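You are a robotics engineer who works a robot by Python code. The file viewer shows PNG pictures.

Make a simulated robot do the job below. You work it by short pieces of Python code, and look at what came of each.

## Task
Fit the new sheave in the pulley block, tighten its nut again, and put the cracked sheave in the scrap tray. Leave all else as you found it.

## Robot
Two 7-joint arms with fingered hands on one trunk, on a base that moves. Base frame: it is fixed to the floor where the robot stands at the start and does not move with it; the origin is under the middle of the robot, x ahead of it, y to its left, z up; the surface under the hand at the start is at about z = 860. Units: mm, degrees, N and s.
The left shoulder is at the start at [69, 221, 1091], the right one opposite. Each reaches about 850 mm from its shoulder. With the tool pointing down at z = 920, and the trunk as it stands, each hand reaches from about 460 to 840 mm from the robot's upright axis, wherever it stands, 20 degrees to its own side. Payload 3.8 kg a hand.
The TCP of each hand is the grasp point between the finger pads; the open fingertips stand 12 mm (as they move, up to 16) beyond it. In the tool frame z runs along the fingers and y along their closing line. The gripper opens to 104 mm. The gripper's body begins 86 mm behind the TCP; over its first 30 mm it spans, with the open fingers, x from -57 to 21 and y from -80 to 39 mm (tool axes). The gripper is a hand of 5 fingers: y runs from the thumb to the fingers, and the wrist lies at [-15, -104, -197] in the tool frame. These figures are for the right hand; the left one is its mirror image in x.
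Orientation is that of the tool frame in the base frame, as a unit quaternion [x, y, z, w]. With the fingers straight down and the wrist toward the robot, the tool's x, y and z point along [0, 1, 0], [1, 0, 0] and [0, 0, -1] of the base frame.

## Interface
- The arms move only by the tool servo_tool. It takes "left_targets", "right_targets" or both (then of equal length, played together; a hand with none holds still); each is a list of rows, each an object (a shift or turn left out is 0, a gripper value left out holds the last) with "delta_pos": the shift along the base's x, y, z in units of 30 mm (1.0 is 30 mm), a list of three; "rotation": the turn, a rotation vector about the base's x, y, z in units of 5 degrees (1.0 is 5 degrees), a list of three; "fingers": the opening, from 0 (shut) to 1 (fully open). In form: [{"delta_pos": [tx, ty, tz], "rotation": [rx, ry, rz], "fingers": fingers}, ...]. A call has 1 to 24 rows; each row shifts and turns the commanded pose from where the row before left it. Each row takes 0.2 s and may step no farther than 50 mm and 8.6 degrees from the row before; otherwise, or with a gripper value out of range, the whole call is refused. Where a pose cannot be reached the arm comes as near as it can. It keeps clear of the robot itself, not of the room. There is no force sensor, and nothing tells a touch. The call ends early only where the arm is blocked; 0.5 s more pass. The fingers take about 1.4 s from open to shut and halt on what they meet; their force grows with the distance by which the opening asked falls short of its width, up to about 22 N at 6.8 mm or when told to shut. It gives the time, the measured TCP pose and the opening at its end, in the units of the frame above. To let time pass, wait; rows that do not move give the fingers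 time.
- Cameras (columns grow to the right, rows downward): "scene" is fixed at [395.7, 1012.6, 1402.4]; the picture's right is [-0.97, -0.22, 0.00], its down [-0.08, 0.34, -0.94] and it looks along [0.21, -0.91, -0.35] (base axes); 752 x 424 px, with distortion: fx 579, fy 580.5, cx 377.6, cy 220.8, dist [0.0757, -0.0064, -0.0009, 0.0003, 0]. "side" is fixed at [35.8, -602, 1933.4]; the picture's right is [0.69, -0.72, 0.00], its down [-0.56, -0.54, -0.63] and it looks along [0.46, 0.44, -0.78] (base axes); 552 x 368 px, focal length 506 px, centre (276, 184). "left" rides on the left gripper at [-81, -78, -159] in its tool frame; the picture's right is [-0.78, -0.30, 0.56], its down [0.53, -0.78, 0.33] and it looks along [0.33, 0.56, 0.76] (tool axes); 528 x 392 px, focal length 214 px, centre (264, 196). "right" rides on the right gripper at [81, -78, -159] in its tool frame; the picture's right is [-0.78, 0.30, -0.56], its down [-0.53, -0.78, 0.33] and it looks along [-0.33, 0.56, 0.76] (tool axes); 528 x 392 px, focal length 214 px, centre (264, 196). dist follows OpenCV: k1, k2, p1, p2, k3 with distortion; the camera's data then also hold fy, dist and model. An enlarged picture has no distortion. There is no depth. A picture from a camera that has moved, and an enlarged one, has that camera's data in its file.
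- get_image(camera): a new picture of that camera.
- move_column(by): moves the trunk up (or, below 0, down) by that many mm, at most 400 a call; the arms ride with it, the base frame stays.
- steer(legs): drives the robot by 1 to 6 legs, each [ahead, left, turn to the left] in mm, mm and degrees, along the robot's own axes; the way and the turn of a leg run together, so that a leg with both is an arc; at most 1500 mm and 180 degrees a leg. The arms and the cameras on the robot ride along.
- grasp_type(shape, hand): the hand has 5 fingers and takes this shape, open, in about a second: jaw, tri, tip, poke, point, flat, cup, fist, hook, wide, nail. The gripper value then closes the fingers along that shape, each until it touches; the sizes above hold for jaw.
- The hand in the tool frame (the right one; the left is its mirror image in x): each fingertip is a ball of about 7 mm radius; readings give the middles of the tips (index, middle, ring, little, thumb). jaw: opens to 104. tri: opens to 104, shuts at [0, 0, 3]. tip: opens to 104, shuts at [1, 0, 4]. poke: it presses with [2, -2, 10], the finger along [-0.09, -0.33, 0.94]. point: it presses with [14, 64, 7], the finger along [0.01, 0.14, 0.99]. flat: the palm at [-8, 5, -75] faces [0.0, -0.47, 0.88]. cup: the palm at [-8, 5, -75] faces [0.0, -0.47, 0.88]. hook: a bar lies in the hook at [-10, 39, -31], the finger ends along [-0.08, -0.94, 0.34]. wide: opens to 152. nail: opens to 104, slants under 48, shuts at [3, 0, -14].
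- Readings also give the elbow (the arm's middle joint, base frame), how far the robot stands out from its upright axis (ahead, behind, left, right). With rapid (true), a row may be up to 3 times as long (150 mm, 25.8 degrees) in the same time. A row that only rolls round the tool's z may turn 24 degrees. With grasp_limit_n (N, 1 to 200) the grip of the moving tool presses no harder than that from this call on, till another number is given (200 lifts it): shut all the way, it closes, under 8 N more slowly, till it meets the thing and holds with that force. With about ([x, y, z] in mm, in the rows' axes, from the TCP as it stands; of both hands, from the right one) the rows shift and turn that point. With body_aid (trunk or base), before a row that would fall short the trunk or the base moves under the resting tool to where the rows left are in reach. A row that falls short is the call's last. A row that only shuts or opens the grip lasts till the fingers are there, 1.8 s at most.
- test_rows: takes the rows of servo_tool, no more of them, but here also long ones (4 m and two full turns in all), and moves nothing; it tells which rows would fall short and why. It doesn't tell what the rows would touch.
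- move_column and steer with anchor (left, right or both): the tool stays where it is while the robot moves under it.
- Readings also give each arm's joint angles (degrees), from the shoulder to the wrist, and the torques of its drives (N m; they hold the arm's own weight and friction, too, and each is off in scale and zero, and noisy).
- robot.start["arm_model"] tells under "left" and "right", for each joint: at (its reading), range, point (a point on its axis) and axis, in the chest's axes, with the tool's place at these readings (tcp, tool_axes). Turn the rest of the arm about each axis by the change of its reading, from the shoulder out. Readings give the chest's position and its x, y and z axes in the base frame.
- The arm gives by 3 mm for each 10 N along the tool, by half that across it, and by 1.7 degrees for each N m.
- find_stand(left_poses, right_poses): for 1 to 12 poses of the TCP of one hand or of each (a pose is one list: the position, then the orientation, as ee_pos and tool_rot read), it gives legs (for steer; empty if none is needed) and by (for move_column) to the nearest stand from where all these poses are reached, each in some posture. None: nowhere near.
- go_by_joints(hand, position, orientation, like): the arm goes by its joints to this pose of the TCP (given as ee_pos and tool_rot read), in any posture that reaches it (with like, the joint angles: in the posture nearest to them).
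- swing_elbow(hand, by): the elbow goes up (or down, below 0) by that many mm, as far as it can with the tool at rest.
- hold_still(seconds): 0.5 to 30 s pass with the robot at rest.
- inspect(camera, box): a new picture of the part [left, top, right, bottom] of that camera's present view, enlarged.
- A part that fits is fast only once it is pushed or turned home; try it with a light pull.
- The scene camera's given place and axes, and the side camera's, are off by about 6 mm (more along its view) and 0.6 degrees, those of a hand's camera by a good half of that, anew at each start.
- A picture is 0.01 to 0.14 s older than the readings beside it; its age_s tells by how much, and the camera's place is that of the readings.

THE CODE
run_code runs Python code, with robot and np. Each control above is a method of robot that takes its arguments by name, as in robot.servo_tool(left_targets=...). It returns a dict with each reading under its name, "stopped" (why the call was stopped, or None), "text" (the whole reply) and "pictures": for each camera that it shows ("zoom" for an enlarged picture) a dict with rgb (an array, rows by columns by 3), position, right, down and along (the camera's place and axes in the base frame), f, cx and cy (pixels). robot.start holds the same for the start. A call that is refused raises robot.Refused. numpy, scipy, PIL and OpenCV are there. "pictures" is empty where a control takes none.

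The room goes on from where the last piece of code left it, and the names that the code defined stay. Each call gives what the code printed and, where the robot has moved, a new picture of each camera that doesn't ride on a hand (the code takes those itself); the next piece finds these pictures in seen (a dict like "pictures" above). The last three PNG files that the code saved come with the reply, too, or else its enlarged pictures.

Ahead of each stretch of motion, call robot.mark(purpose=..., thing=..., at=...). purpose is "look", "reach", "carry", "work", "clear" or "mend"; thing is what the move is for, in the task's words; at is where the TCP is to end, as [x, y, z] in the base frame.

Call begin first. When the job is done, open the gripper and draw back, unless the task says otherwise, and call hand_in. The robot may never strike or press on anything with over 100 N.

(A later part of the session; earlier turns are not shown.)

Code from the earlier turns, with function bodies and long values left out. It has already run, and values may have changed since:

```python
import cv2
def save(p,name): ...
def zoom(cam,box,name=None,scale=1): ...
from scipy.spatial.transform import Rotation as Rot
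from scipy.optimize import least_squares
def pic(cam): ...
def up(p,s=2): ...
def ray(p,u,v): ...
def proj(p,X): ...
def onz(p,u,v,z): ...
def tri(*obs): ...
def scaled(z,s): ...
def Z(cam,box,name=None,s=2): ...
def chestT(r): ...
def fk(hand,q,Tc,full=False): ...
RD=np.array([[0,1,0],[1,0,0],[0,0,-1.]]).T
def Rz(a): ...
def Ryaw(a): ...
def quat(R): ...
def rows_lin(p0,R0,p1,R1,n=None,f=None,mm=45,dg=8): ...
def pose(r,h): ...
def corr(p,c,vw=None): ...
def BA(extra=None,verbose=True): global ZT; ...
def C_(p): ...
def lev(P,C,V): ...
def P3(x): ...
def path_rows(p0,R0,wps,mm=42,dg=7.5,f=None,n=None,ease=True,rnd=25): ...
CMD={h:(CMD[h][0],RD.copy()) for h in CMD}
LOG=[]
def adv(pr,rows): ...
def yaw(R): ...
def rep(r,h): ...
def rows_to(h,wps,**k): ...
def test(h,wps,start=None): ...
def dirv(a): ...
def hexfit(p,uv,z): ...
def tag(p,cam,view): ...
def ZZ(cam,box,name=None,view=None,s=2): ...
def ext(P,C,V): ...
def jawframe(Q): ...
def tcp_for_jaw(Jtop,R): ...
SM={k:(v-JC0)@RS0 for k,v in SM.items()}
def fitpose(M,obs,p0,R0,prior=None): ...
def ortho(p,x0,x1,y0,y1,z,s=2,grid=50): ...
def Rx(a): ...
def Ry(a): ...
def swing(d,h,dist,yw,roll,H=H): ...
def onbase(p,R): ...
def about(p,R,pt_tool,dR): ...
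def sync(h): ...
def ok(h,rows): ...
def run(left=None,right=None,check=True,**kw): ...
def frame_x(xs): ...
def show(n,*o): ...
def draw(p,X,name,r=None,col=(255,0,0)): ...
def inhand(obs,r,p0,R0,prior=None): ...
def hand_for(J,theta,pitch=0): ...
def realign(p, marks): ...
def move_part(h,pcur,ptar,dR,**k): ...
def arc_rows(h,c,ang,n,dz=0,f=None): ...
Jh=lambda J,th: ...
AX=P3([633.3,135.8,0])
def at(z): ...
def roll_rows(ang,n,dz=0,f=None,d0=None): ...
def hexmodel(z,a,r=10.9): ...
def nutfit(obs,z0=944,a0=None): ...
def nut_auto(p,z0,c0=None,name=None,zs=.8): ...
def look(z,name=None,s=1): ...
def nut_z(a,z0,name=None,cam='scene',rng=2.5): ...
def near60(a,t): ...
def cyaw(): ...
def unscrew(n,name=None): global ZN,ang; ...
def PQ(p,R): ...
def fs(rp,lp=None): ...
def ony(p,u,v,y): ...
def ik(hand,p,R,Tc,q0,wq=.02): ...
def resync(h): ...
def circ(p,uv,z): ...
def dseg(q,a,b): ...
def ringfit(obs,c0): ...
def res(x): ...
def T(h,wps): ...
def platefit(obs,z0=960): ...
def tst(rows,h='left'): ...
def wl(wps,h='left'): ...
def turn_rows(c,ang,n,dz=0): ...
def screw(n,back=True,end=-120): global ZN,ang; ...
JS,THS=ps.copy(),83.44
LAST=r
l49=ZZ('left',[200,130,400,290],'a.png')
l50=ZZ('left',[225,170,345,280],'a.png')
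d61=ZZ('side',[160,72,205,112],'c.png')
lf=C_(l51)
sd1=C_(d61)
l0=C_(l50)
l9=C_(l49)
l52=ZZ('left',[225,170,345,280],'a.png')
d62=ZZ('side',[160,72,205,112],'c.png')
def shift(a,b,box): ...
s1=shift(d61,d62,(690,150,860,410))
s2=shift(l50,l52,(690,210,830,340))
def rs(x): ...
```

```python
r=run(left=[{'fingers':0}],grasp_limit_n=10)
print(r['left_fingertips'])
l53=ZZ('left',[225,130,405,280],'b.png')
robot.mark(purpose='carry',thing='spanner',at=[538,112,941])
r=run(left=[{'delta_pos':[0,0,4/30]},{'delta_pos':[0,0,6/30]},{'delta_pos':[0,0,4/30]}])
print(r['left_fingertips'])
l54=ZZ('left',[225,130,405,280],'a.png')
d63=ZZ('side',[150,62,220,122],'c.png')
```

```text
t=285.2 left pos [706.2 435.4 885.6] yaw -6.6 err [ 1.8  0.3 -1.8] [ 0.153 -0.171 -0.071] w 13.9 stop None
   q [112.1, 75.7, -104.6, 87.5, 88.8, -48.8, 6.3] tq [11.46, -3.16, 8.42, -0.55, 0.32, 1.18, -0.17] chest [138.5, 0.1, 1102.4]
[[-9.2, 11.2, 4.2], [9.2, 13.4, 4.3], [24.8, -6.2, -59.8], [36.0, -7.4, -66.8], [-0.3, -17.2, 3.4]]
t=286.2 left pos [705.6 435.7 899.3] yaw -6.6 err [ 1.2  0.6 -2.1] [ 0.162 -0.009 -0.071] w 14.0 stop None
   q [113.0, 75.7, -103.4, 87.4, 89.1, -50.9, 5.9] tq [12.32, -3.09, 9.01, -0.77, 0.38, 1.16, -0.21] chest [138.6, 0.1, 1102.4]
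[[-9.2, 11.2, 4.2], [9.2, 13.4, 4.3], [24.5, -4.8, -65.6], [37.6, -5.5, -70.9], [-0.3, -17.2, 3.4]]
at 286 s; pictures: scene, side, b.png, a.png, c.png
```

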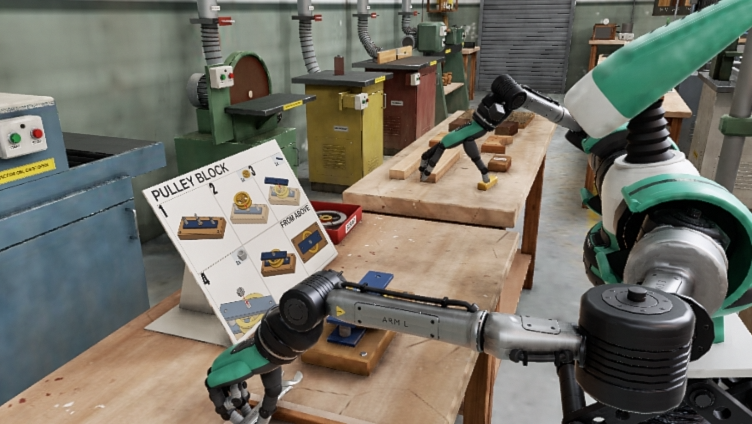

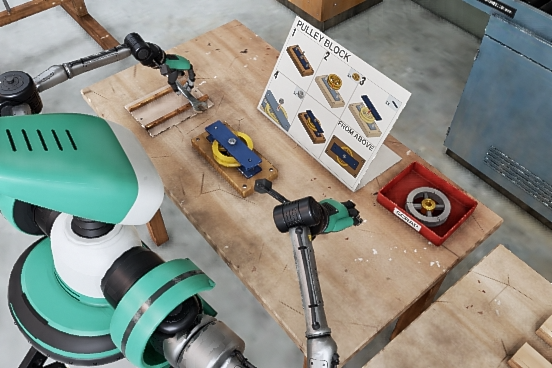

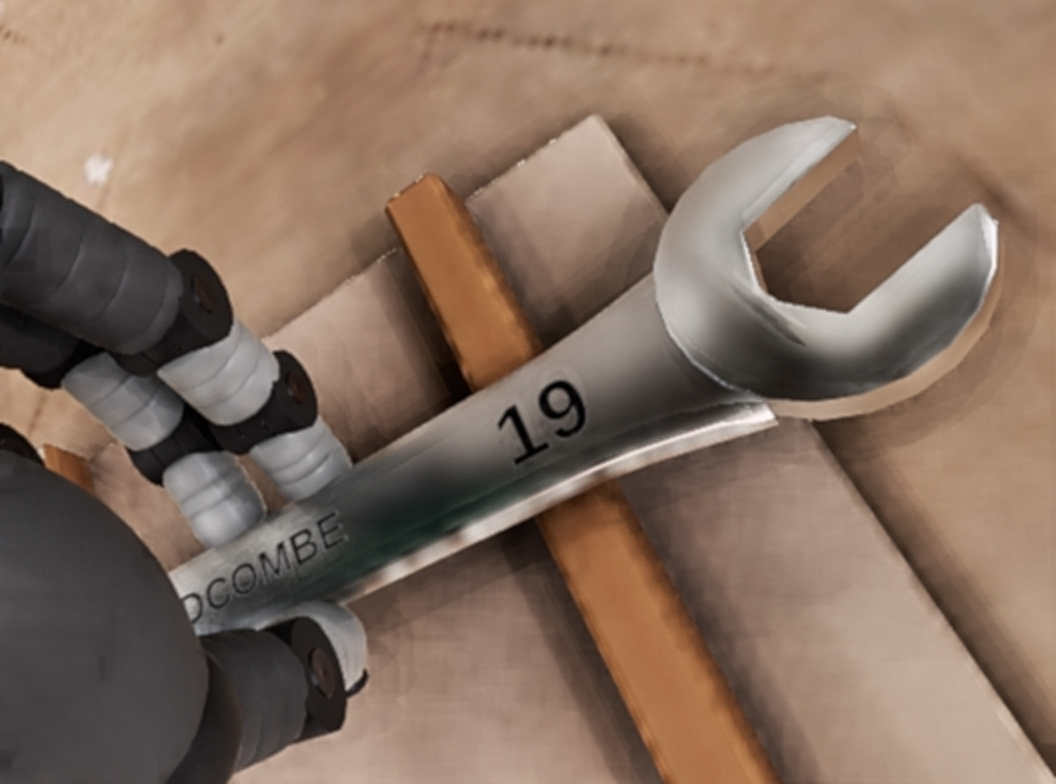

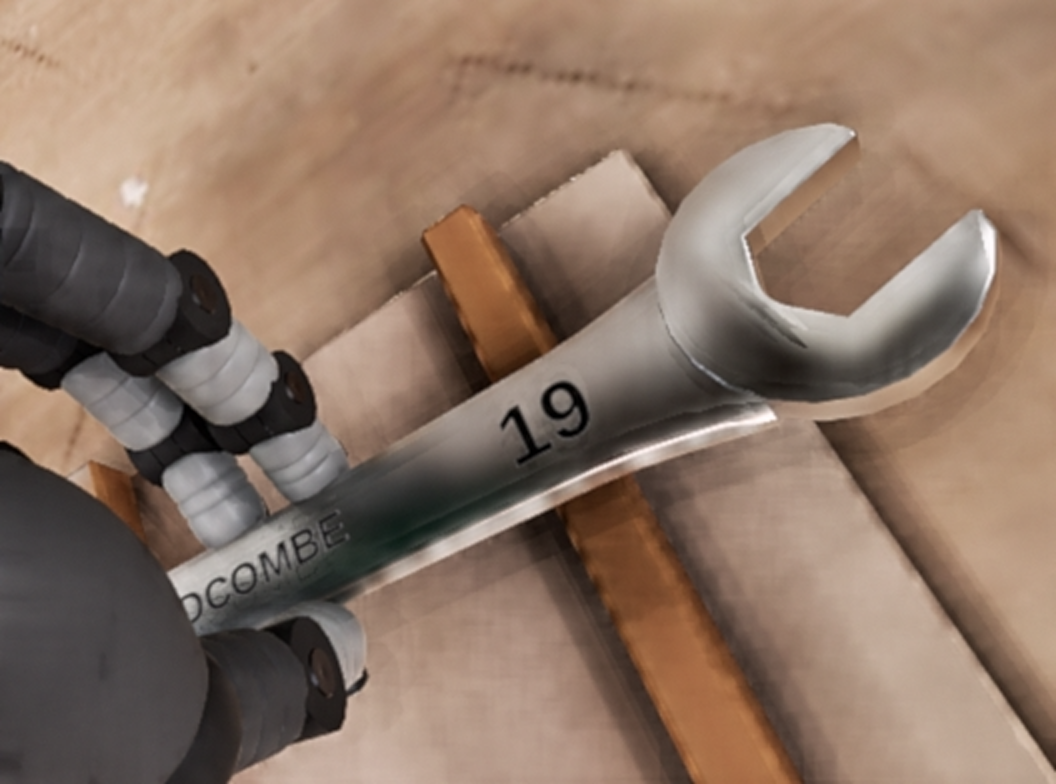

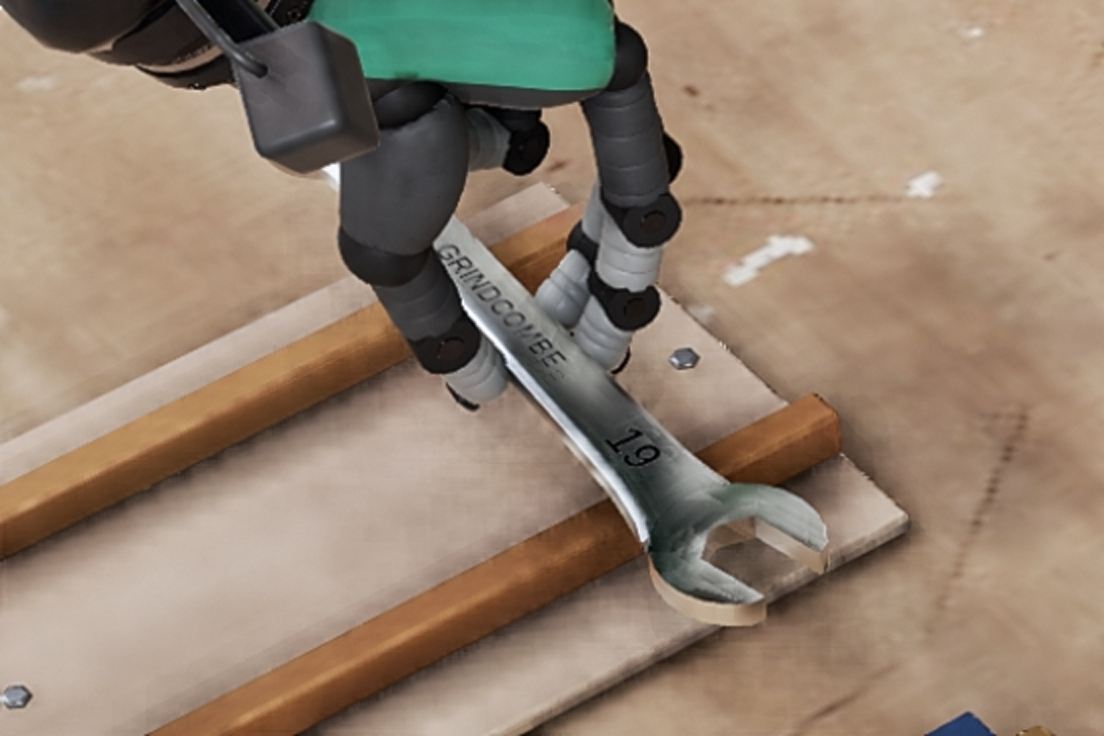

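```python
SM['G']=P3([134.9,.6,-.5]);SM['C']=P3([110,.8,-.5]);SM['O']=P3([103.3,1.0,-.5])
lf=C_(l54);sd=C_(d63)
obs=[(lf,'jIF',745,236),(lf,'jIN',850,316),(lf,'jTF',854,134),(lf,'jTN',978,210),(lf,'nine',568,408),(lf,'C',217,598),(lf,'O',247,582),
     (sd,'jIF',753,517),(sd,'jIN',703,558),(sd,'jTF',824,549),(sd,'jTN',761,601),(sd,'nine',645,455),(sd,'G',449,254),(sd,'C',510,317),(sd,'O',519,330)]
ps,Rs,pT,RT=inhand(obs,LAST,JS+[0,0,14],Rz(THS))
NA=28.6
TH=near60(NA-194.8,190);print(TH)
jd=dirv(TH+194.8)
Jh=at(944)-jd*33
w=hand_for(Jh,TH);print(w[0],Rot.from_matrix(w[1]@RD.T).as_euler('ZYX',degrees=True))
print(hand_for(at(941.5),TH)[0],hand_for(at(941.5),150)[0])
```

```text
world [692.21  340.398 896.999] dir/pitch/roll [82.018 -0.874  1.819] res [-2.  2.  0.  3.  0. -2.  1. -0. -3. -2.  4. -1.  4. -1.  2. -1. -2.  2. -3.  3.  3. -3.  2.  2.  3.  4. -7. -7. -2. -5.]
tool [-96.215  -2.395   2.029] [1.411 0.712 1.806] handle at x=0 [ 0.075 -1.334  4.293]
193.79999999999998
[510.843  97.041 944.833] [105.211  -1.788  -0.756]
[539.816 112.838 942.333] [549.934 183.931 942.333]
at 286 s; pictures: none, as the robot has not moved
```

```python
pc,Rc=CMD['left']
Rt=w[1]
def mixR(t): return Rot.from_rotvec(Rot.from_matrix(Rt@Rc.T).as_rotvec()*t).as_matrix()@Rc
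wps=[((696,420,955),mixR(.06)),((560,240,968),mixR(.55)),((509,106,960),mixR(.95)),(w[0]+[0,0,1.0],Rt)]
rows=rows_to('left',wps,mm=32,dg=6.5,rnd=45)
print(len(rows))
c=CMD['left']
for x in rows:
    c=adv(c,[x]);J=c[0]+c[1]@pT;Rg_=c[0]+c[1]@(pT+RT@SM['ringB'])
    print(np.round(c[0]),round(yaw(c[1])),'jaw',np.round(J),'d stud',round(np.linalg.norm((J-at(0))[:2])),'ring',np.round(Rg_))
print(tst(rows))
```

```text
19
[702. 430. 918.] -4 jaw [692. 335. 916.] d stud 207 ring [712. 537. 910.]
[694. 418. 946.] 0 jaw [692. 322. 944.] d stud 196 ring [696. 525. 938.]
[680. 398. 956.] 7 jaw [689. 303. 954.] d stud 176 ring [669. 505. 948.]
[664. 377. 958.] 13 jaw [683. 283. 956.] d stud 155 ring [641. 481. 950.]
[647. 356. 960.] 20 jaw [678. 264. 957.] d stud 136 ring [614. 457. 951.]
[631. 334. 961.] 26 jaw [672. 247. 959.] d stud 118 ring [586. 431. 953.]
[615. 313. 963.] 33 jaw [665. 231. 960.] d stud 100 ring [560. 404. 955.]
[599. 292. 964.] 39 jaw [658. 216. 962.] d stud 84 ring [534. 376. 956.]
[583. 271. 966.] 46 jaw [650. 202. 964.] d stud 68 ring [509. 347. 958.]
[568. 250. 967.] 52 jaw [642. 189. 965.] d stud 54 ring [485. 317. 959.]
[557. 229. 967.] 59 jaw [637. 177. 965.] d stud 41 ring [467. 287. 959.]
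[548. 210. 966.] 65 jaw [635. 167. 964.] d stud 31 ring [453. 257. 958.]
[541. 190. 965.] 72 jaw [632. 158. 963.] d stud 22 ring [441. 226. 956.]
[534. 171. 964.] 78 jaw [627. 149. 962.] d stud 14 ring [430. 195. 955.]
[526. 151. 963.] 84 jaw [622. 140. 961.] d stud 12 ring [420. 164. 954.]
[519. 132. 962.] 91 jaw [615. 131. 960.] d stud 19 ring [412. 133. 952.]
[512. 113. 959.] 97 jaw [608. 123. 958.] d stud 28 ring [406. 102. 950.]
[510. 101. 952.] 103 jaw [604. 120. 951.] d stud 33 ring [405.  80. 943.]
[511.  97. 946.] 105 jaw [604. 120. 945.] d stud 33 ring [407.  72. 936.]
every row is in reach
at 286 s; pictures: scene, side
```

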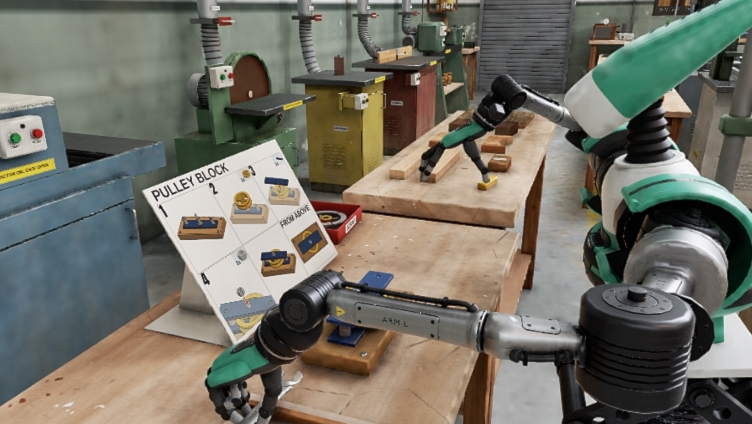

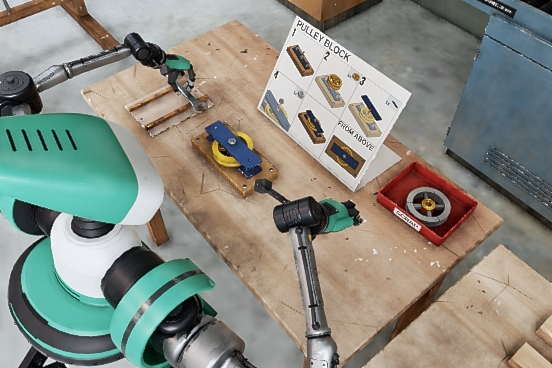

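```python
wps=[((690,420,958),mixR(.06)),((530,250,966),mixR(.55)),((498,108,956),mixR(.95)),(w[0]+[0,0,1.0],Rt)]
rows=rows_to('left',wps,mm=32,dg=6.5,rnd=45)
c=CMD['left'];dm=[]
for x in rows:
    c=adv(c,[x]);J=c[0]+c[1]@pT;dm.append((round(np.linalg.norm((J-at(0))[:2])),round(J[2])))
print(len(rows),dm)
r=run(left=rows)
print(r['left_fingertips'],r['left_elbow'])
l55=ZZ('left',[290,110,450,240],'a.png')
s64=ZZ('scene',[345,265,425,325],'b.png')
d64=ZZ('side',[190,125,250,180],'c.png')
```

```text
20 [(207, 915), (197, 942), (179, 956), (160, 957), (142, 958), (124, 959), (108, 960), (94, 961), (81, 962), (70, 963), (61, 963), (53, 963), (44, 961), (36, 960), (31, 959), (30, 958), (33, 957), (38, 954), (37, 949), (33, 945)]
t=290.7 left pos [511.2  96.4 943.9] yaw 105.2 err [ 0.357 -0.641 -1.933] [-0.114 -0.306 -0.031] w 11.9 stop None
   q [150.7, 7.7, -130.5, 106.3, 130.7, -95.0, 172.5] tq [11.37, 0.77, 3.95, -4.35, 0.23, -0.67, -0.17] chest [139.4, -0.5, 1099.7]
[[-9.3, 11.8, 4.5], [9.2, 13.4, 4.3], [24.7, -3.7, -64.6], [37.6, -5.5, -70.9], [-0.3, -17.2, 3.4]] [386.5, 236.5, 1296.8]
at 291 s; pictures: scene, side, a.png, b.png, c.png
```

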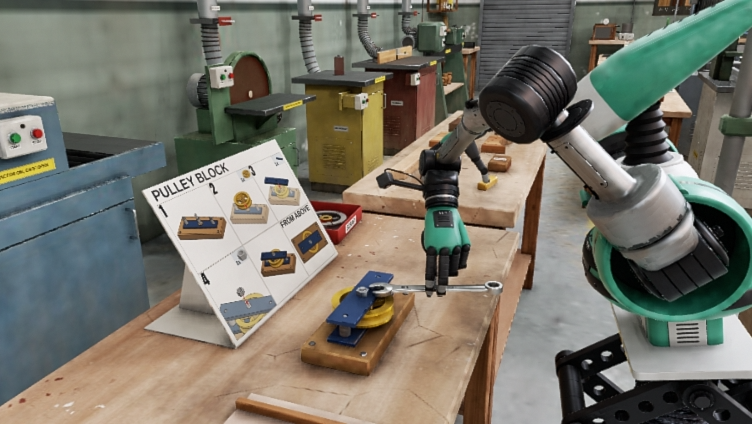

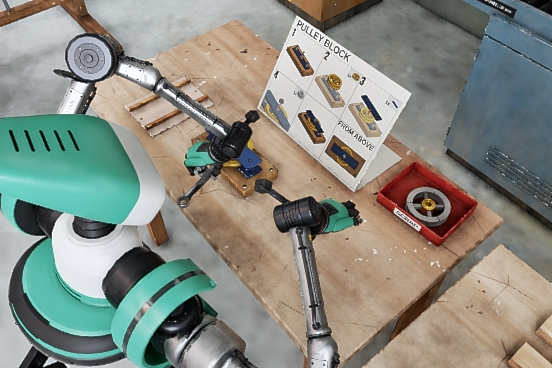

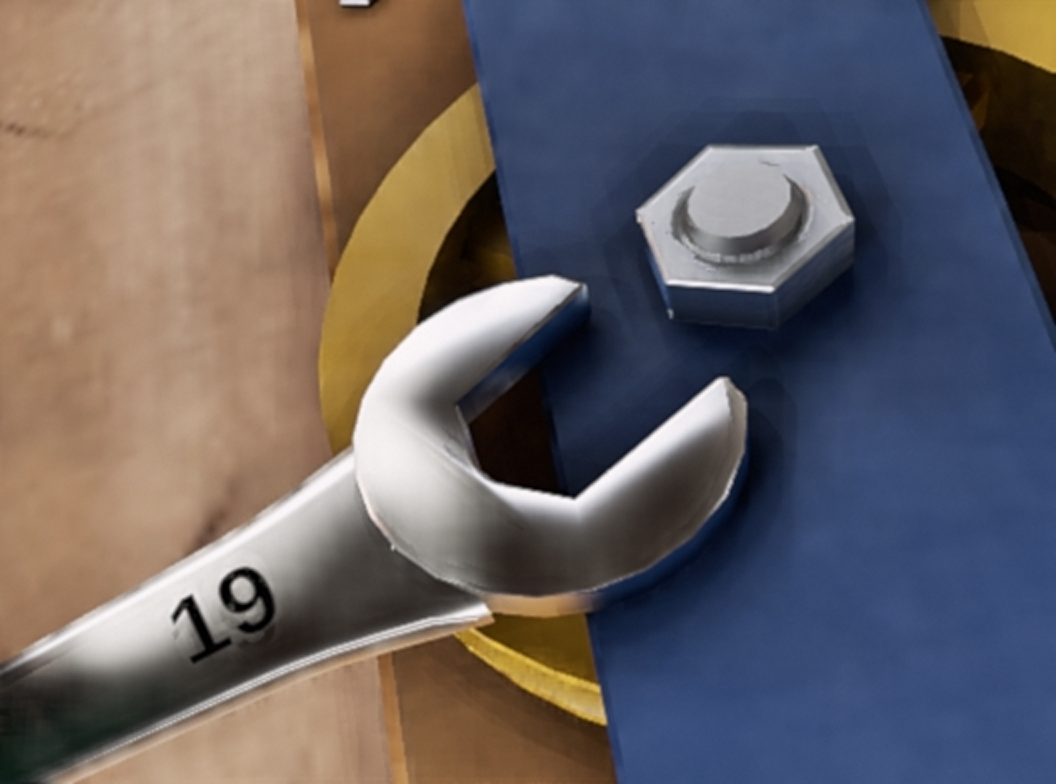

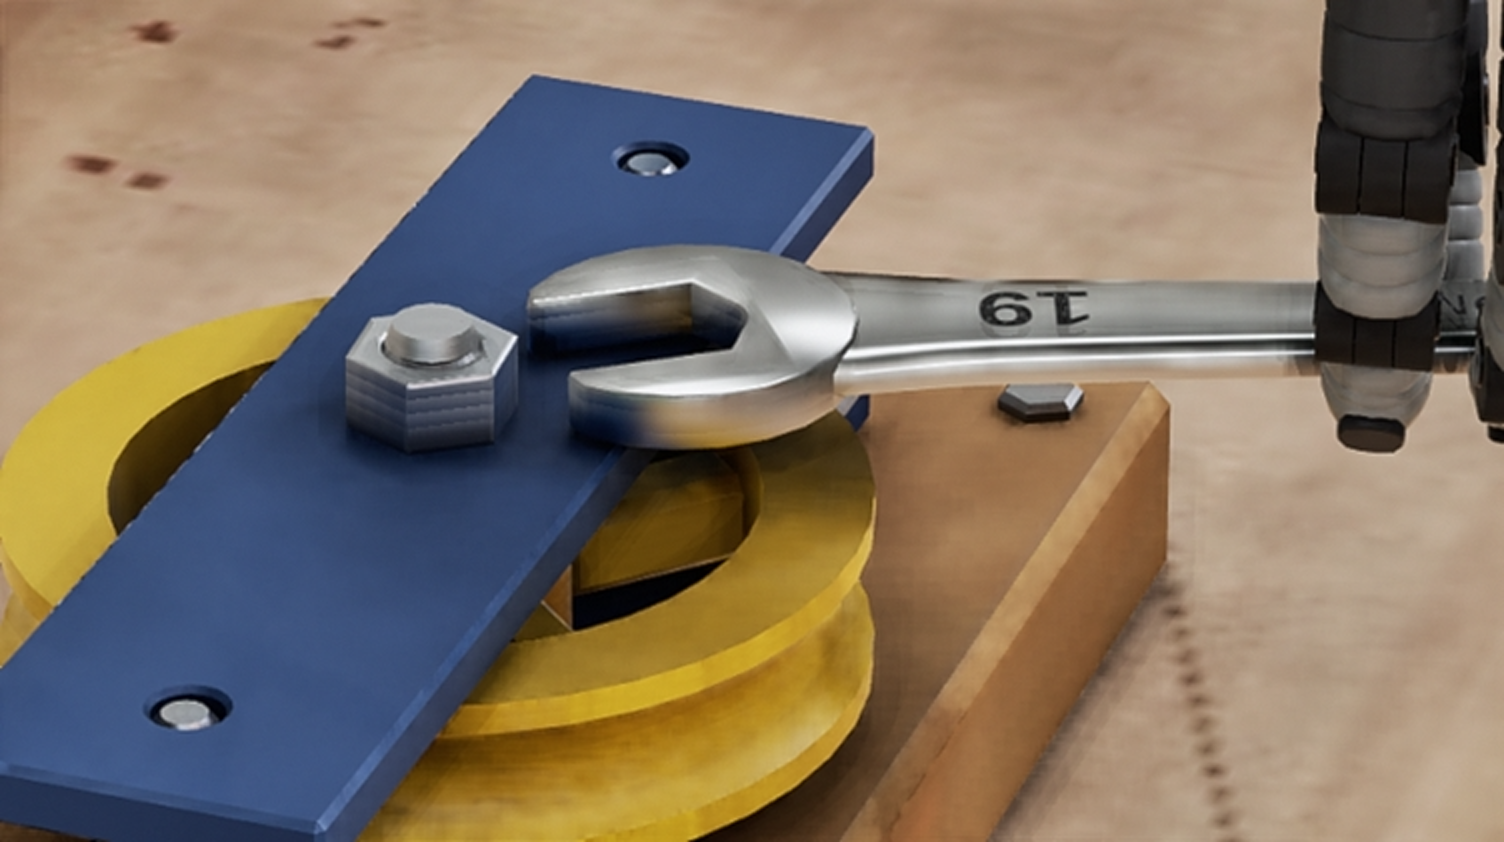

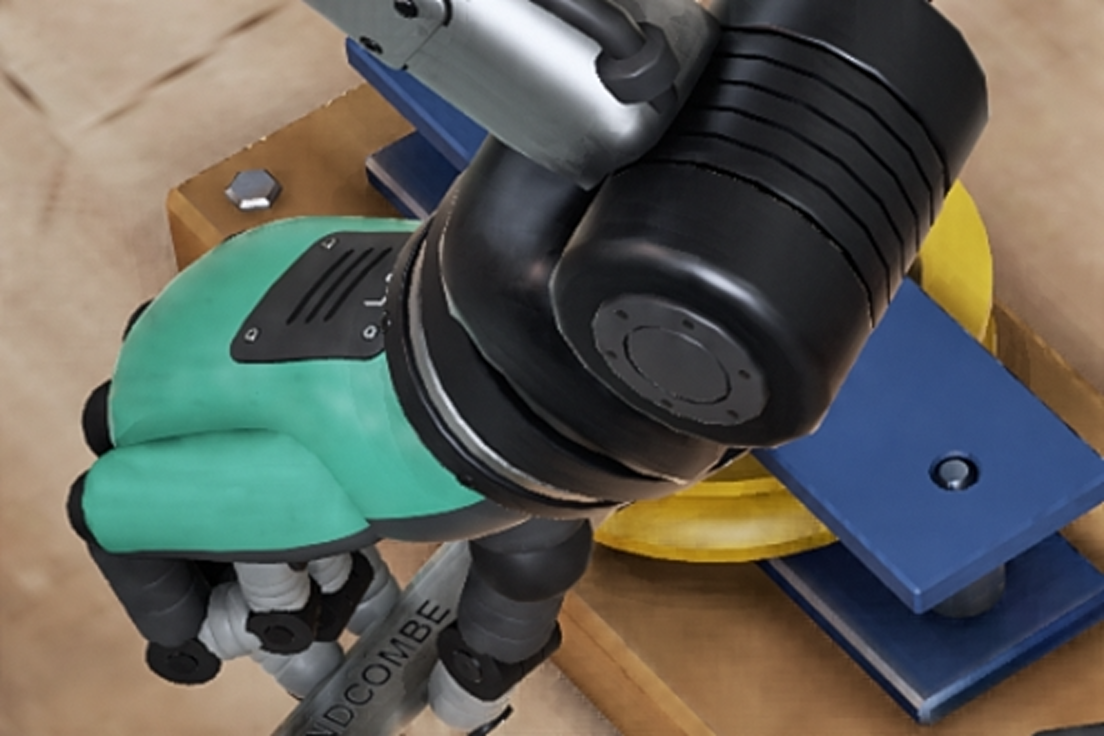

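```python
lf0=C_(l55);sc=C_(s64)
nuv=[(709,146),(818,145),(853,219),(775,289),(667,287),(637,217)]
print('nut left',hexfit(lf0,nuv,943.07))
print('nut scene',hexfit(sc,[(346,356),(407,384),(494,376),(518,338)],943.07)[0],proj(sc,hexmodel(943.07,28.6)))
print(nutfit([(sc,[(346,356),(407,384),(494,376),(518,338)])],943,28))
lf=realign(lf0,[(at(946.66),739,198)]+[(hexmodel(943.07,28.6,10.95)[np.linalg.norm(proj(lf0,hexmodel(943.07,28.6))-uv,axis=1).argmin()],*uv) for uv in nuv])
Q=[]
for k,a,b in[('jIF',(456,405),(733,347)),('jIN',(576,499),(692,283)),('jTF',(585,286),(570,375)),('jTN',(726,378),(530,302))]:
    X,e=tri((lf,*a),(sc,*b));print(k,X,e);Q.append(X)
obs=[(lf,'jIF',456,405),(lf,'jIN',576,499),(lf,'jTF',585,286),(lf,'jTN',726,378),(lf,'nine',258,597),(sc,'jIF',733,347),(sc,'jIN',692,283),(sc,'jTF',570,375),(sc,'jTN',530,302),(sc,'nine',1005,308)]
ps,Rs,pT2,RT2=inhand(obs,LAST,Jh,Rz(TH))
print(jawframe(Q))
```

```text
nut left (array([634.593, 136.774, 943.07 ]), np.float64(30.068039652152247), array([11.138, 11.276, 10.838, 10.741, 11.245, 10.921]), array([28.823, 29.779, 29.909, 29.513, 30.606, 31.782]))
nut scene [630.906 140.007 943.07 ] [[345.758 356.927]
 [406.644 385.458]
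 [492.726 374.595]
 [516.568 335.564]
 [455.656 307.735]
 [370.919 318.24 ]]
(np.float64(943.03), np.float64(28.3), np.float64(10.95), np.float64(2.0))
cam shift [-1.172 -0.454 -0.94 ] res [ 0.  1.  1.  0. -0.  2.  1.  2. -1.  2. -1. -3.  0. -5.]
jIF [597.551 124.79  941.661] [0.1, 0.1]
jIN [606.739 107.883 941.242] [0.1, 0.1]
jTF [615.793 135.356 940.933] [0.1, 0.1]
jTN [625.475 117.201 940.992] [0.1, 0.1]
world [607.186 118.834 941.281] dir/pitch/roll [-165.869   -1.219   -0.268] res [-1.  1.  4.  1. -2.  1.  1. -1. -9.  1. -0.  1. -5. -2.  1. -1. -3.  1. -1.  3.]
tool [-98.451  -3.569   4.278] [1.091 2.211 1.35 ] handle at x=0 [ 0.158 -2.973  3.944]
(array([606.988, 118.94 , 941.324]), array([ 0.88 ,  0.473, -0.023]))
at 291 s; pictures: none, as the robot has not moved
```

```python
NA=28.4;jd=dirv(NA)
Jc=(ps+jawframe(Q)[0])/2
dR=Rz(NA-194.8)@(Rz(194.13)@Ry(-1.0)).T
w=move_part('left',Jc,at(942.0)-jd*22.5,dR)
r=run(left=rows_to('left',[w],n=4))
l56=ZZ('left',[320,120,420,200],'a.png')
s65=ZZ('scene',[345,272,395,308],'b.png')
```

```text
t=292.0 left pos [517.1 104.7 943. ] yaw 104.7 err [ 0.07   0.567 -1.812] [-0.05   0.136  0.022] w 11.8 stop None
   q [150.7, 8.6, -131.2, 106.7, 129.1, -94.6, 172.0] tq [12.49, 0.7, 4.27, -4.27, 0.03, -0.63, -0.15] chest [139.3, -0.7, 1099.8]
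at 292 s; pictures: scene, side, a.png, b.png
```

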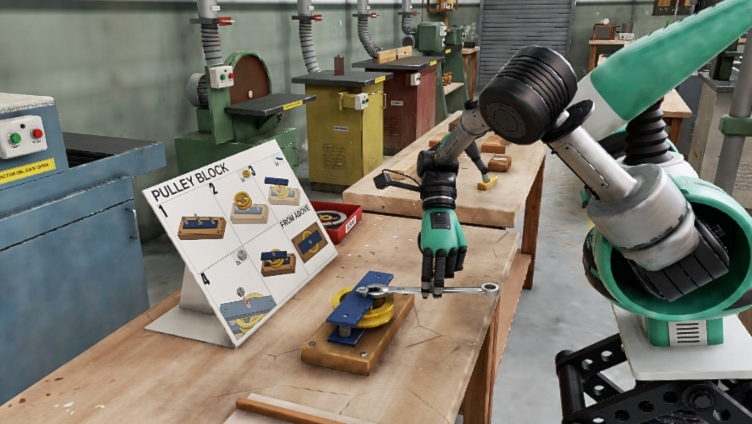

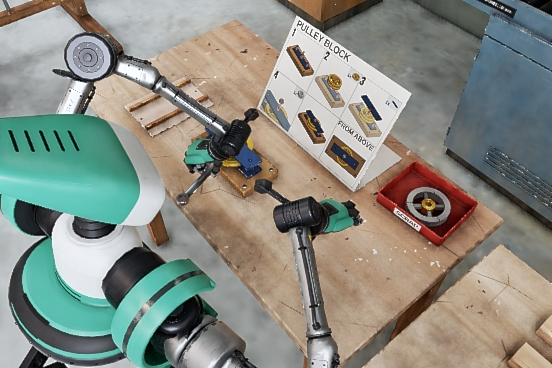

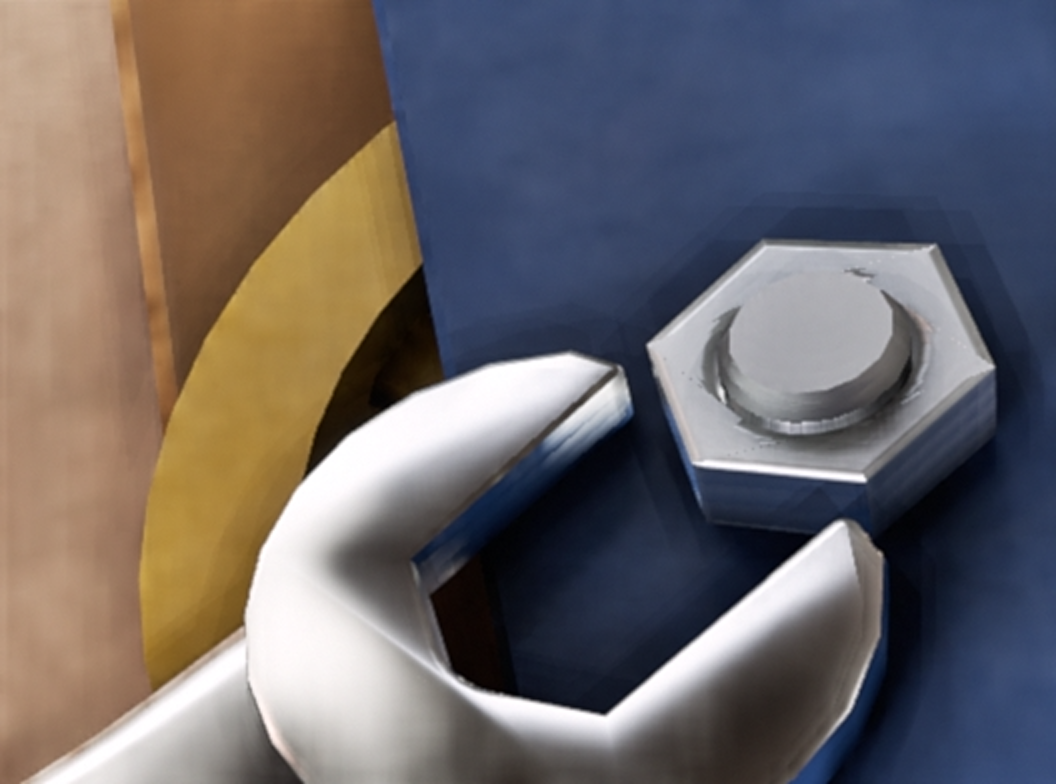

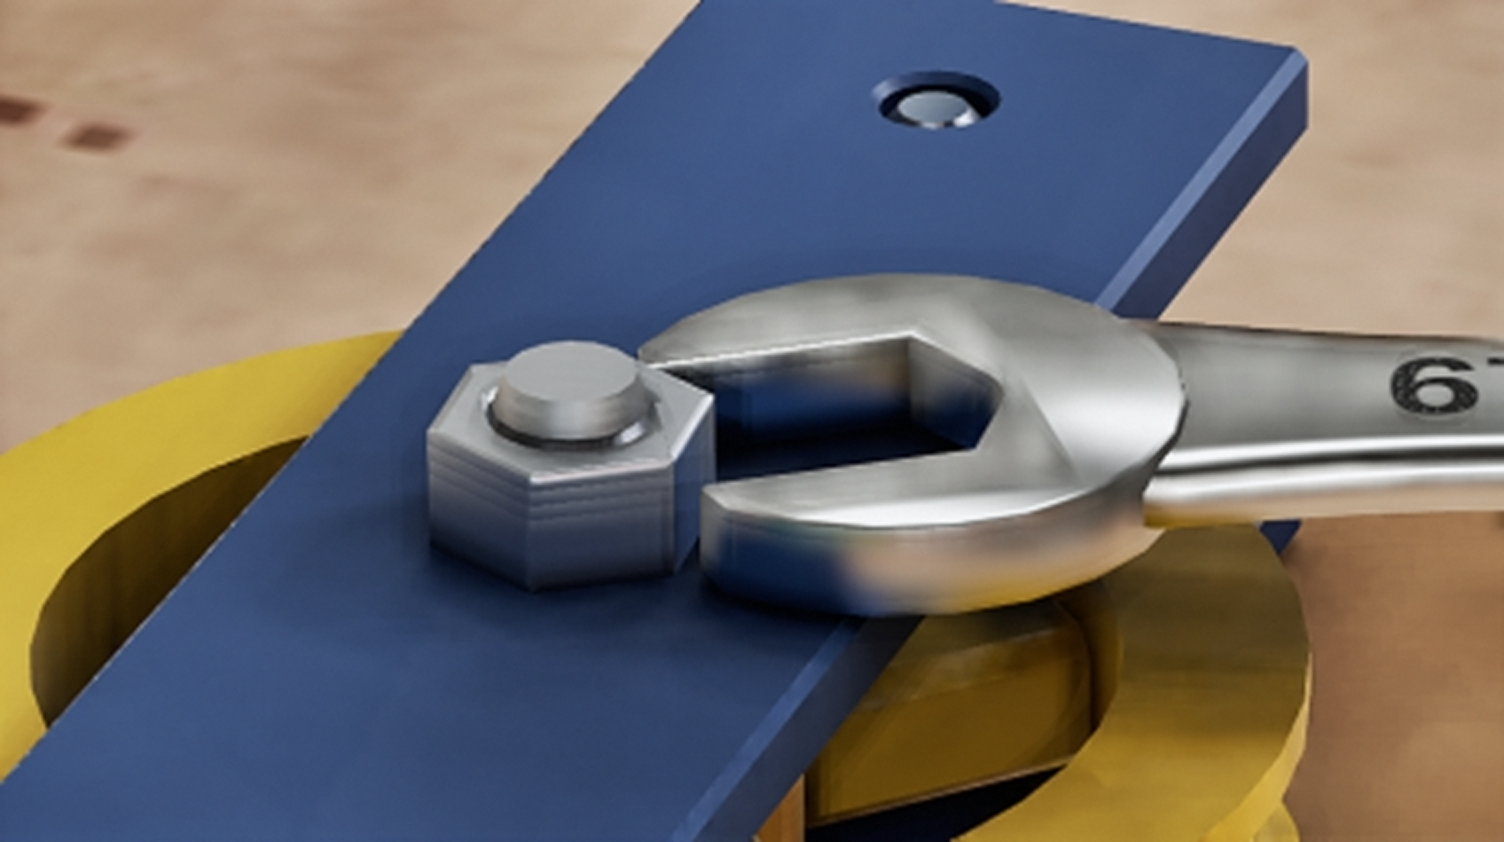

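```python
def align(l,s,nuv,stud,pts,a=28.4,zn=943.05):
    lf0=C_(l);sc=C_(s);H=hexmodel(zn,a,10.95)
    lf=realign(lf0,[(at(946.66),*stud)]+[(H[np.linalg.norm(proj(lf0,H)-uv,axis=1).argmin()],*uv) for uv in nuv])
    Q=[];jd=dirv(a);nn=dirv(a+90)
    for k,u,v in pts:
        X,e=tri((lf,*u),(sc,*v));Q.append(X);d=X-at(0);print(k,'along',round(d@jd,2),'side',round(d@nn,2),'z',round(X[2],2),e)
    J,j=jawframe(Q);d=J-at(0);print('jaw',J,'along',d@jd,'side',d@nn,'dir',np.degrees(np.arctan2(j[1],j[0])))
    return J
Jc=align(l56,s65,[(763,240),(936,244),(994,366),(864,479),(696,464),(648,345)],(810,332),[('jIF',(412,559),(975,449)),('jIN',(608,715),(912,335)),('jTF',(618,367),(703,488)),('jTN',(842,518),(641,362))])
```

```text
cam shift [ 0.517 -0.548 -0.222] res [-0. -2.  1. -0.  0.  2. -0.  1.  2.  0. -3. -1.  1. -0.]
jIF along -28.37 side 10.38 z 941.4 [0.0, 0.0]
jIN along -28.72 side -9.33 z 941.24 [0.1, 0.1]
jTF along -7.46 side 10.78 z 941.2 [0.0, 0.0]
jTN along -7.95 side -9.86 z 941.43 [0.1, 0.1]
jaw [612.783 125.286 941.316] along -23.048121778528888 side 0.509837807063315 dir 28.220227449501813
at 292 s; pictures: none, as the robot has not moved
```

```python
robot.mark(purpose='work',thing='nut (with the spanner)',at=[550,184,942])
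pc,Rc=CMD['left'];nn=dirv(NA+90)
p1=pc-nn*0.5+jd*1.5+[0,0,0.3];p2=p1+jd*21.5
r=run(left=rows_to('left',[(p1,Rc),(p2,Rc)],n=7,rnd=1))
print(r['left_fingertips'])
l57=ZZ('left',[320,130,420,210],'a.png')
s66=ZZ('scene',[340,272,390,308],'b.png')
```

```text
t=293.9 left pos [538.7 115.  943.7] yaw 104.7 err [ 1.2    0.367 -1.412] [-0.021 -0.092  0.018] w 11.5 stop None
   q [147.7, 10.8, -131.0, 103.9, 125.2, -96.7, 170.4] tq [13.62, 1.54, 3.66, -4.66, -0.58, -0.46, -0.1] chest [139.1, 0.2, 1100.8]
[[-9.3, 11.8, 4.5], [9.2, 13.4, 4.3], [24.7, -3.7, -64.6], [37.6, -5.5, -70.9], [1.1, -16.9, 3.3]]
at 294 s; pictures: scene, side, a.png, b.png
```

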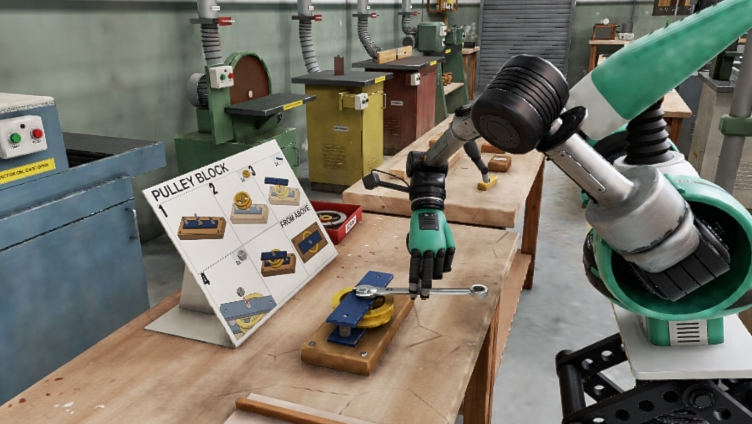

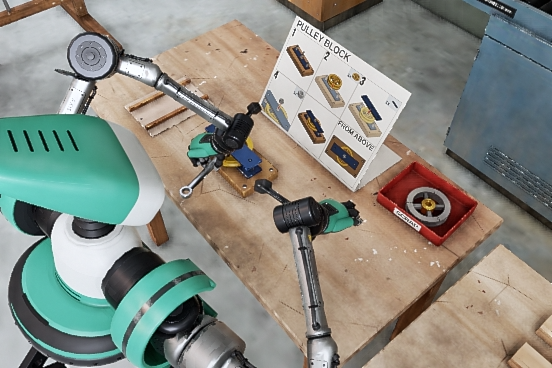

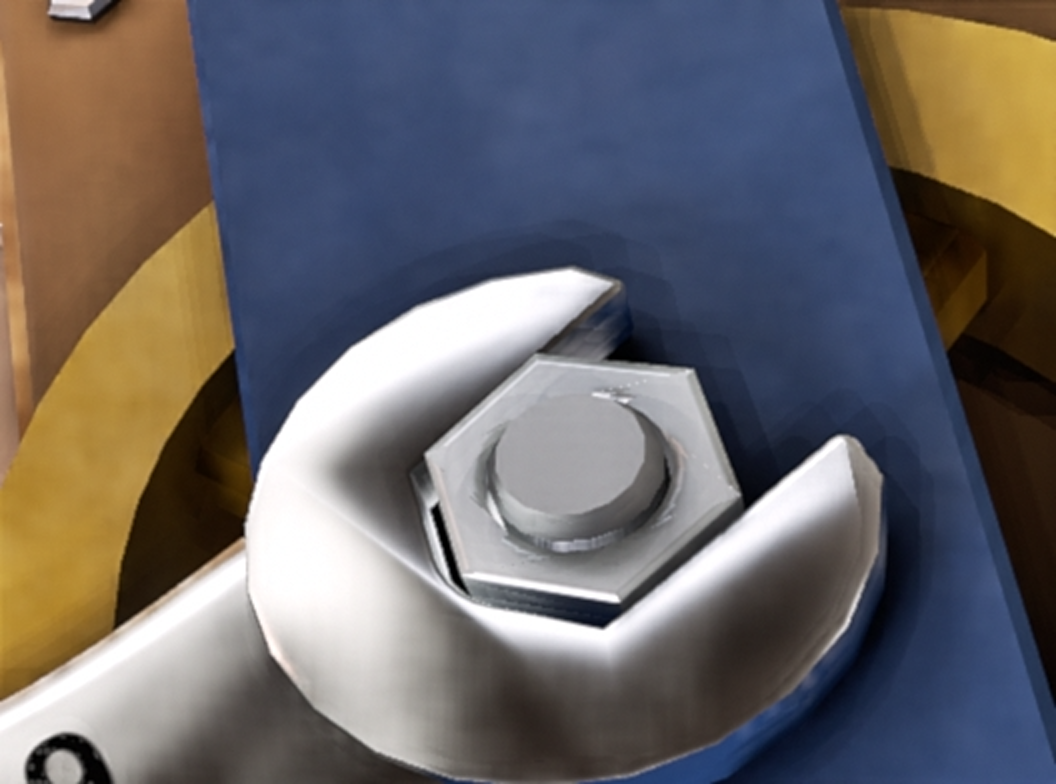

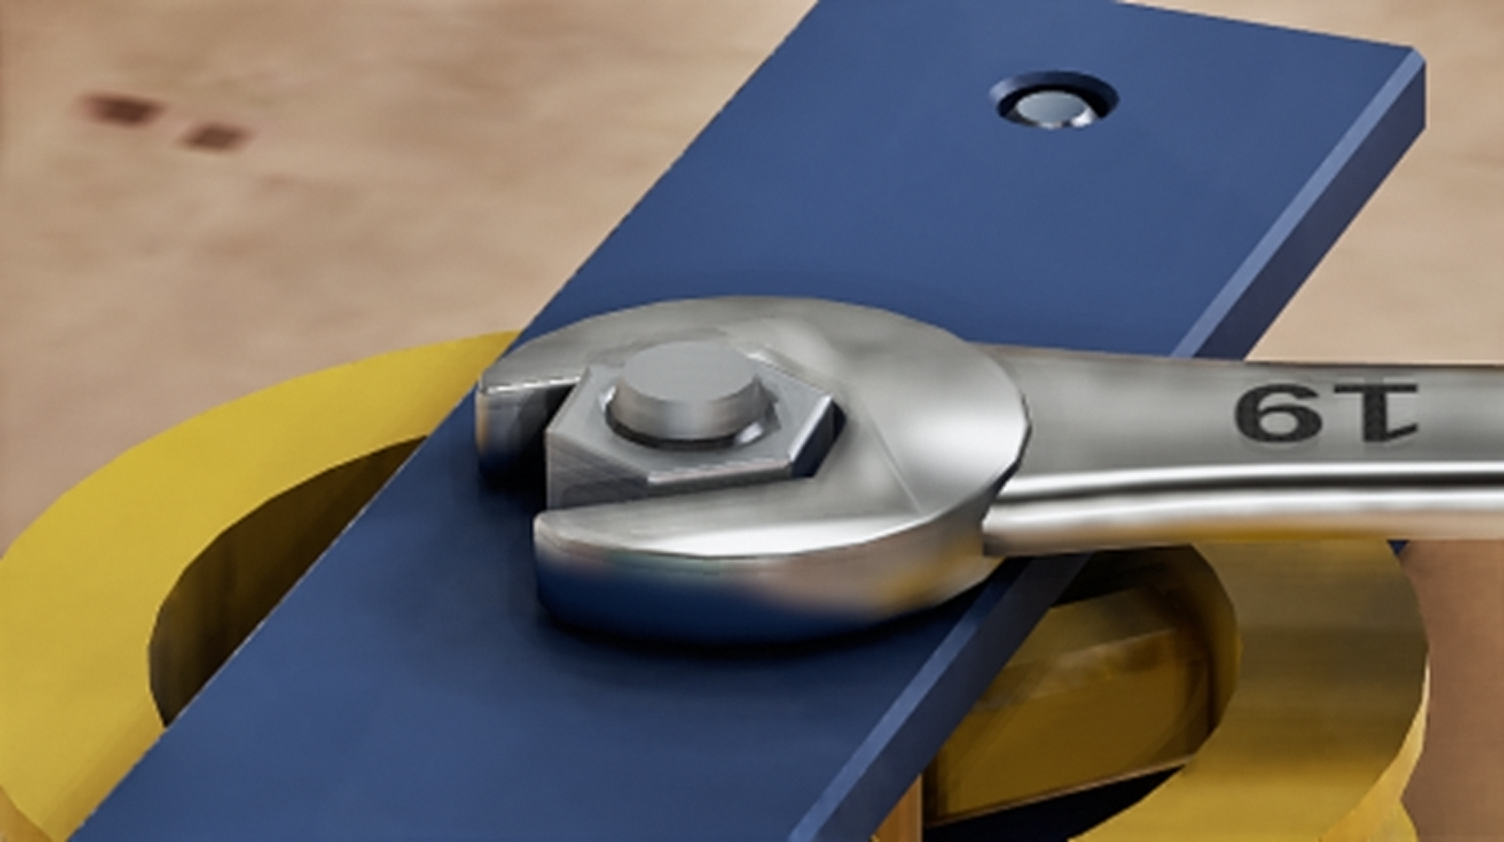

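```python
am=robot.start['arm_model']['left'];print(str(am)[:1500])
print([k for k in LAST.keys()])
```

```text
{'at': [91.12, 39.42, -43.46, 119.46, 62.6, -115.17, 58.91], 'range': [[-66.0, 170.0], [-23.0, 147.0], [-147.0, 147.0], [2.0, 144.0], [-164.0, 164.0], [-115.0, 115.0], [-172.0, 172.0]], 'point': [[39.7, 152.1, 0.2], [39.7, 221.1, 0.2], [107.4, 276.8, 1.5], [277.7, 390.8, 26.4], [302.5, 318.1, 103.8], [299.8, 145.3, 244.7], [341.2, 145.3, 208.5]], 'axis': [[0.0, -1.0, 0.0], [-0.0198, 0.0, 0.9998], [-0.7724, -0.635, -0.0153], [0.4744, -0.5607, -0.6786], [0.0122, 0.775, -0.6319], [-0.5631, -0.5168, -0.6448], [-0.753, -0.0004, 0.658]], 'slides': [False, False, False, False, False, False, False], 'tcp': [442.5, 130.4, 73.1], 'tool_axes': [[-0.0007, 1.0, -0.0002], [0.9787, 0.0007, 0.2054], [0.2054, 0.0, -0.9787]]}
['stopped', 'text', 'time_s', 'left_ee_pos', 'left_tool_rot', 'left_width', 'left_shape', 'left_fingertips', 'left_joint angles', 'left_joint torques', 'left_elbow', 'right_ee_pos', 'right_tool_rot', 'right_width', 'right_shape', 'right_fingertips', 'right_joint angles', 'right_joint torques', 'right_elbow', "left joints allow a turn about the tool's z of", 'trunk travel left (down, up)', 'robot x, y, heading', 'stands out', 'chest position', 'chest axes', 'pictures']
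at 294 s; pictures: none, as the robot has not moved
```

```python
def fkL(l):
    q=np.radians(P3(l['left_joint angles'])-am['at']);Rc=P3(l['chest axes']).T;pc=P3(l['chest position'])
    R=np.eye(3);t=np.zeros(3);P=[];A=[];RR=[]
    for i in range(7):
        p0=P3(am['point'][i]);a0=P3(am['axis'][i]);P.append(pc+Rc@(R@p0+t));A.append(Rc@R@a0)
        Ri=Rot.from_rotvec(a0*q[i]).as_matrix();t=t+R@(p0-Ri@p0);R=R@Ri;RR.append(Rc@R)
    return P3(P)/1e3,P3(A),RR,(pc+Rc@(R@P3(am['tcp'])+t))/1e3
def Yg(l):
    P,A,RR,tcp=fkL(l);g=P3([0,0,9.81]);Y=np.zeros((7,28))
    for i in range(7):
        for j in range(i,7):
            Y[i,4*j]=A[i]@np.cross(P[j]-P[i],g)
            for k in range(3):Y[i,4*j+1+k]=A[i]@np.cross(RR[j][:,k]*.1,g)
    return Y
LG=[l for l in LOG if 'chest axes' in l]
print(len(LG),np.abs([fkL(l)[3]*1e3-l['left_ee_pos'] for l in LG]).mean(0))
free=[l for l in LG if not(38<l['time_s']<43 or 10<l['time_s']<21) and not (l['left_shape']=='tip' and l['left_width']<20 and 56<l['time_s']<135) and not(219<l['time_s']<275 and l['left_width']<20) and not (150<l['time_s']<197 and l['left_width']>40 and int(l['time_s'])%4)]
def load(l): # mass held
    t=l['time_s'];return .55 if (l['left_shape']=='tri' and 145<t<205 and l['left_width']<45) else (.2 if (l['left_shape'] in('tri','jaw') and l['left_width']<20) else 0)
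def Jv(l):
    P,A,RR,tcp=fkL(l);return np.cross(A,tcp-P),A
YY=np.array([Yg(l) for l in free]);TT=np.array([P3(l['left_joint torques'])-Jv(l)[0]@[0,0,9.81*load(l)] for l in free])
def rs(x):
    return np.r_[(((YY@x[:28])*(1+x[28:35])+x[35:42]-TT)/[1,1,1,1,.4,.3,.2]).ravel(),x[:28]*.05,x[28:35]/.05*.5,x[35:42]/1]
sg=least_squares(rs,np.zeros(42),loss='soft_l1').x
print(len(free),(((YY@sg[:28])*(1+sg[28:35])+sg[35:42]-TT)).std(0))
def wrench(l):
    J,A=Jv(l);dt=P3(l['left_joint torques'])-J@[0,0,9.81*load(l)]-((Yg(l)@sg[:28])*(1+sg[28:35])+sg[35:42])
    W=1/P3([.6,.5,.5,.4,.2,.12,.06]);M=np.c_[J,A]*W[:,None]
    x=np.linalg.lstsq(np.r_[M,np.diag([.02,.02,.02,3,3,2])],np.r_[dt*W,np.zeros(6)],rcond=None)[0]
    rr=P3(l['left_ee_pos'])-at(0);tz=(rr[0]*x[1]-rr[1]*x[0])/1e3+x[5]
    return x.round(2),round(tz,2)
for l in LG:
    if 35<l['time_s']<48 or l['time_s']>286:print(l['time_s'],*wrench(l))
```

```text
130 [0.86  0.724 0.817]
85 [0.657 0.372 0.448 0.25  0.136 0.124 0.036]
35.8 [ 0.07  0.69 -0.41 -0.11 -0.06 -0.11] -0.19
36.9 [-0.35  0.31  0.03 -0.03 -0.09 -0.02] -0.04
38.5 [ 1.84 -1.11 -0.23  0.13 -0.    0.  ] 0.04
39.7 [ 1.99 -0.63  1.49 -0.18 -0.17 -0.1 ] -0.08
42.4 [2.41 0.85 0.5  0.09 0.01 0.04] 0.08
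47.8 [-0.34  0.13  0.25 -0.01 -0.04  0.01] 0.12
286.2 [-0.56  1.04  0.66 -0.15  0.05 -0.11] 0.14
290.7 [-0.07 -1.18 -0.99  0.33  0.1   0.06] 0.2
292.0 [-0.36 -1.25  0.26  0.25 -0.09 -0.05] 0.08
293.9 [ 2.33  1.47 -0.18 -0.12 -0.06 -0.07] -0.16
at 294 s; pictures: none, as the robot has not moved
```

```python
def arc(ang,n):
    w=np.ones(n)
    if n>=4:w[0]=w[-1]=.6
    w=w/w.sum();p=CMD['left'][0].copy();rows=[]
    for x in w:
        a=ang*x;c3=P3([AX[0],AX[1],p[2]]);p2=c3+Rz(a)@(p-c3)
        rows.append({'delta_pos':[float(v) for v in (p2-p)/30],'rotation':[0,0,float(a/5)]});p=p2
    return rows
def nutstate(nm='a.png',sn='b.png'):
    l=ZZ('left',[320,140,420,220],nm);s=ZZ('scene',[340,272,390,308],sn)
    a=nut_auto(C_(ZZ('left',[345,155,405,205],None,s=1)),942.95);a2=nut_auto(C_(ZZ('scene',[346,272,382,304],None,s=1)),942.95)
    print('nut left',a,'scene',a2,'hand yaw',round(yaw(pose(LAST,'left')[1]),1),'cmd',round(cyaw(),1),'wrench',*wrench(LAST),LAST['left_fingertips'][0],LAST['left_fingertips'][1],LAST['left_fingertips'][4])
    return l,s
print(AX);nutstate(None,None)
r=run(left=arc(-30,8))
l58,s67=nutstate()
```

```text
[633.3 135.8   0. ]
nut left (np.float64(28.3), array([633.3, 137.3]), np.float64(35.3)) scene (np.float64(28.4), array([633.2, 136.1]), np.float64(24.5)) hand yaw 104.7 cmd 104.7 wrench [ 2.33  1.47 -0.18 -0.12 -0.06 -0.07] -0.16 [-9.3, 11.8, 4.5] [9.2, 13.4, 4.3] [1.1, -16.9, 3.3]
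t=295.9 left pos [539.5 165.9 944.1] yaw 74.5 err [-0.251  0.532 -1.012] [-0.007  0.148 -0.199] w 12.2 stop None
   q [149.4, 27.8, -128.6, 122.1, 100.8, -94.3, 151.3] tq [11.45, -0.86, 5.07, -3.85, -0.76, -0.38, -0.04] chest [139.2, 0.1, 1100.8]
nut left (np.float64(58.7), array([633.8, 134.5]), np.float64(37.9)) scene (np.float64(58.9), array([633. , 136.4]), np.float64(28.8)) hand yaw 74.5 cmd 74.7 wrench [ 1.82  0.81 -1.01 -0.03 -0.14 -0.03] -0.16 [-10.2, 11.9, 4.1] [9.2, 13.4, 4.3] [0.3, -17.3, 3.0]
at 296 s; pictures: scene, side, a.png, b.png
```

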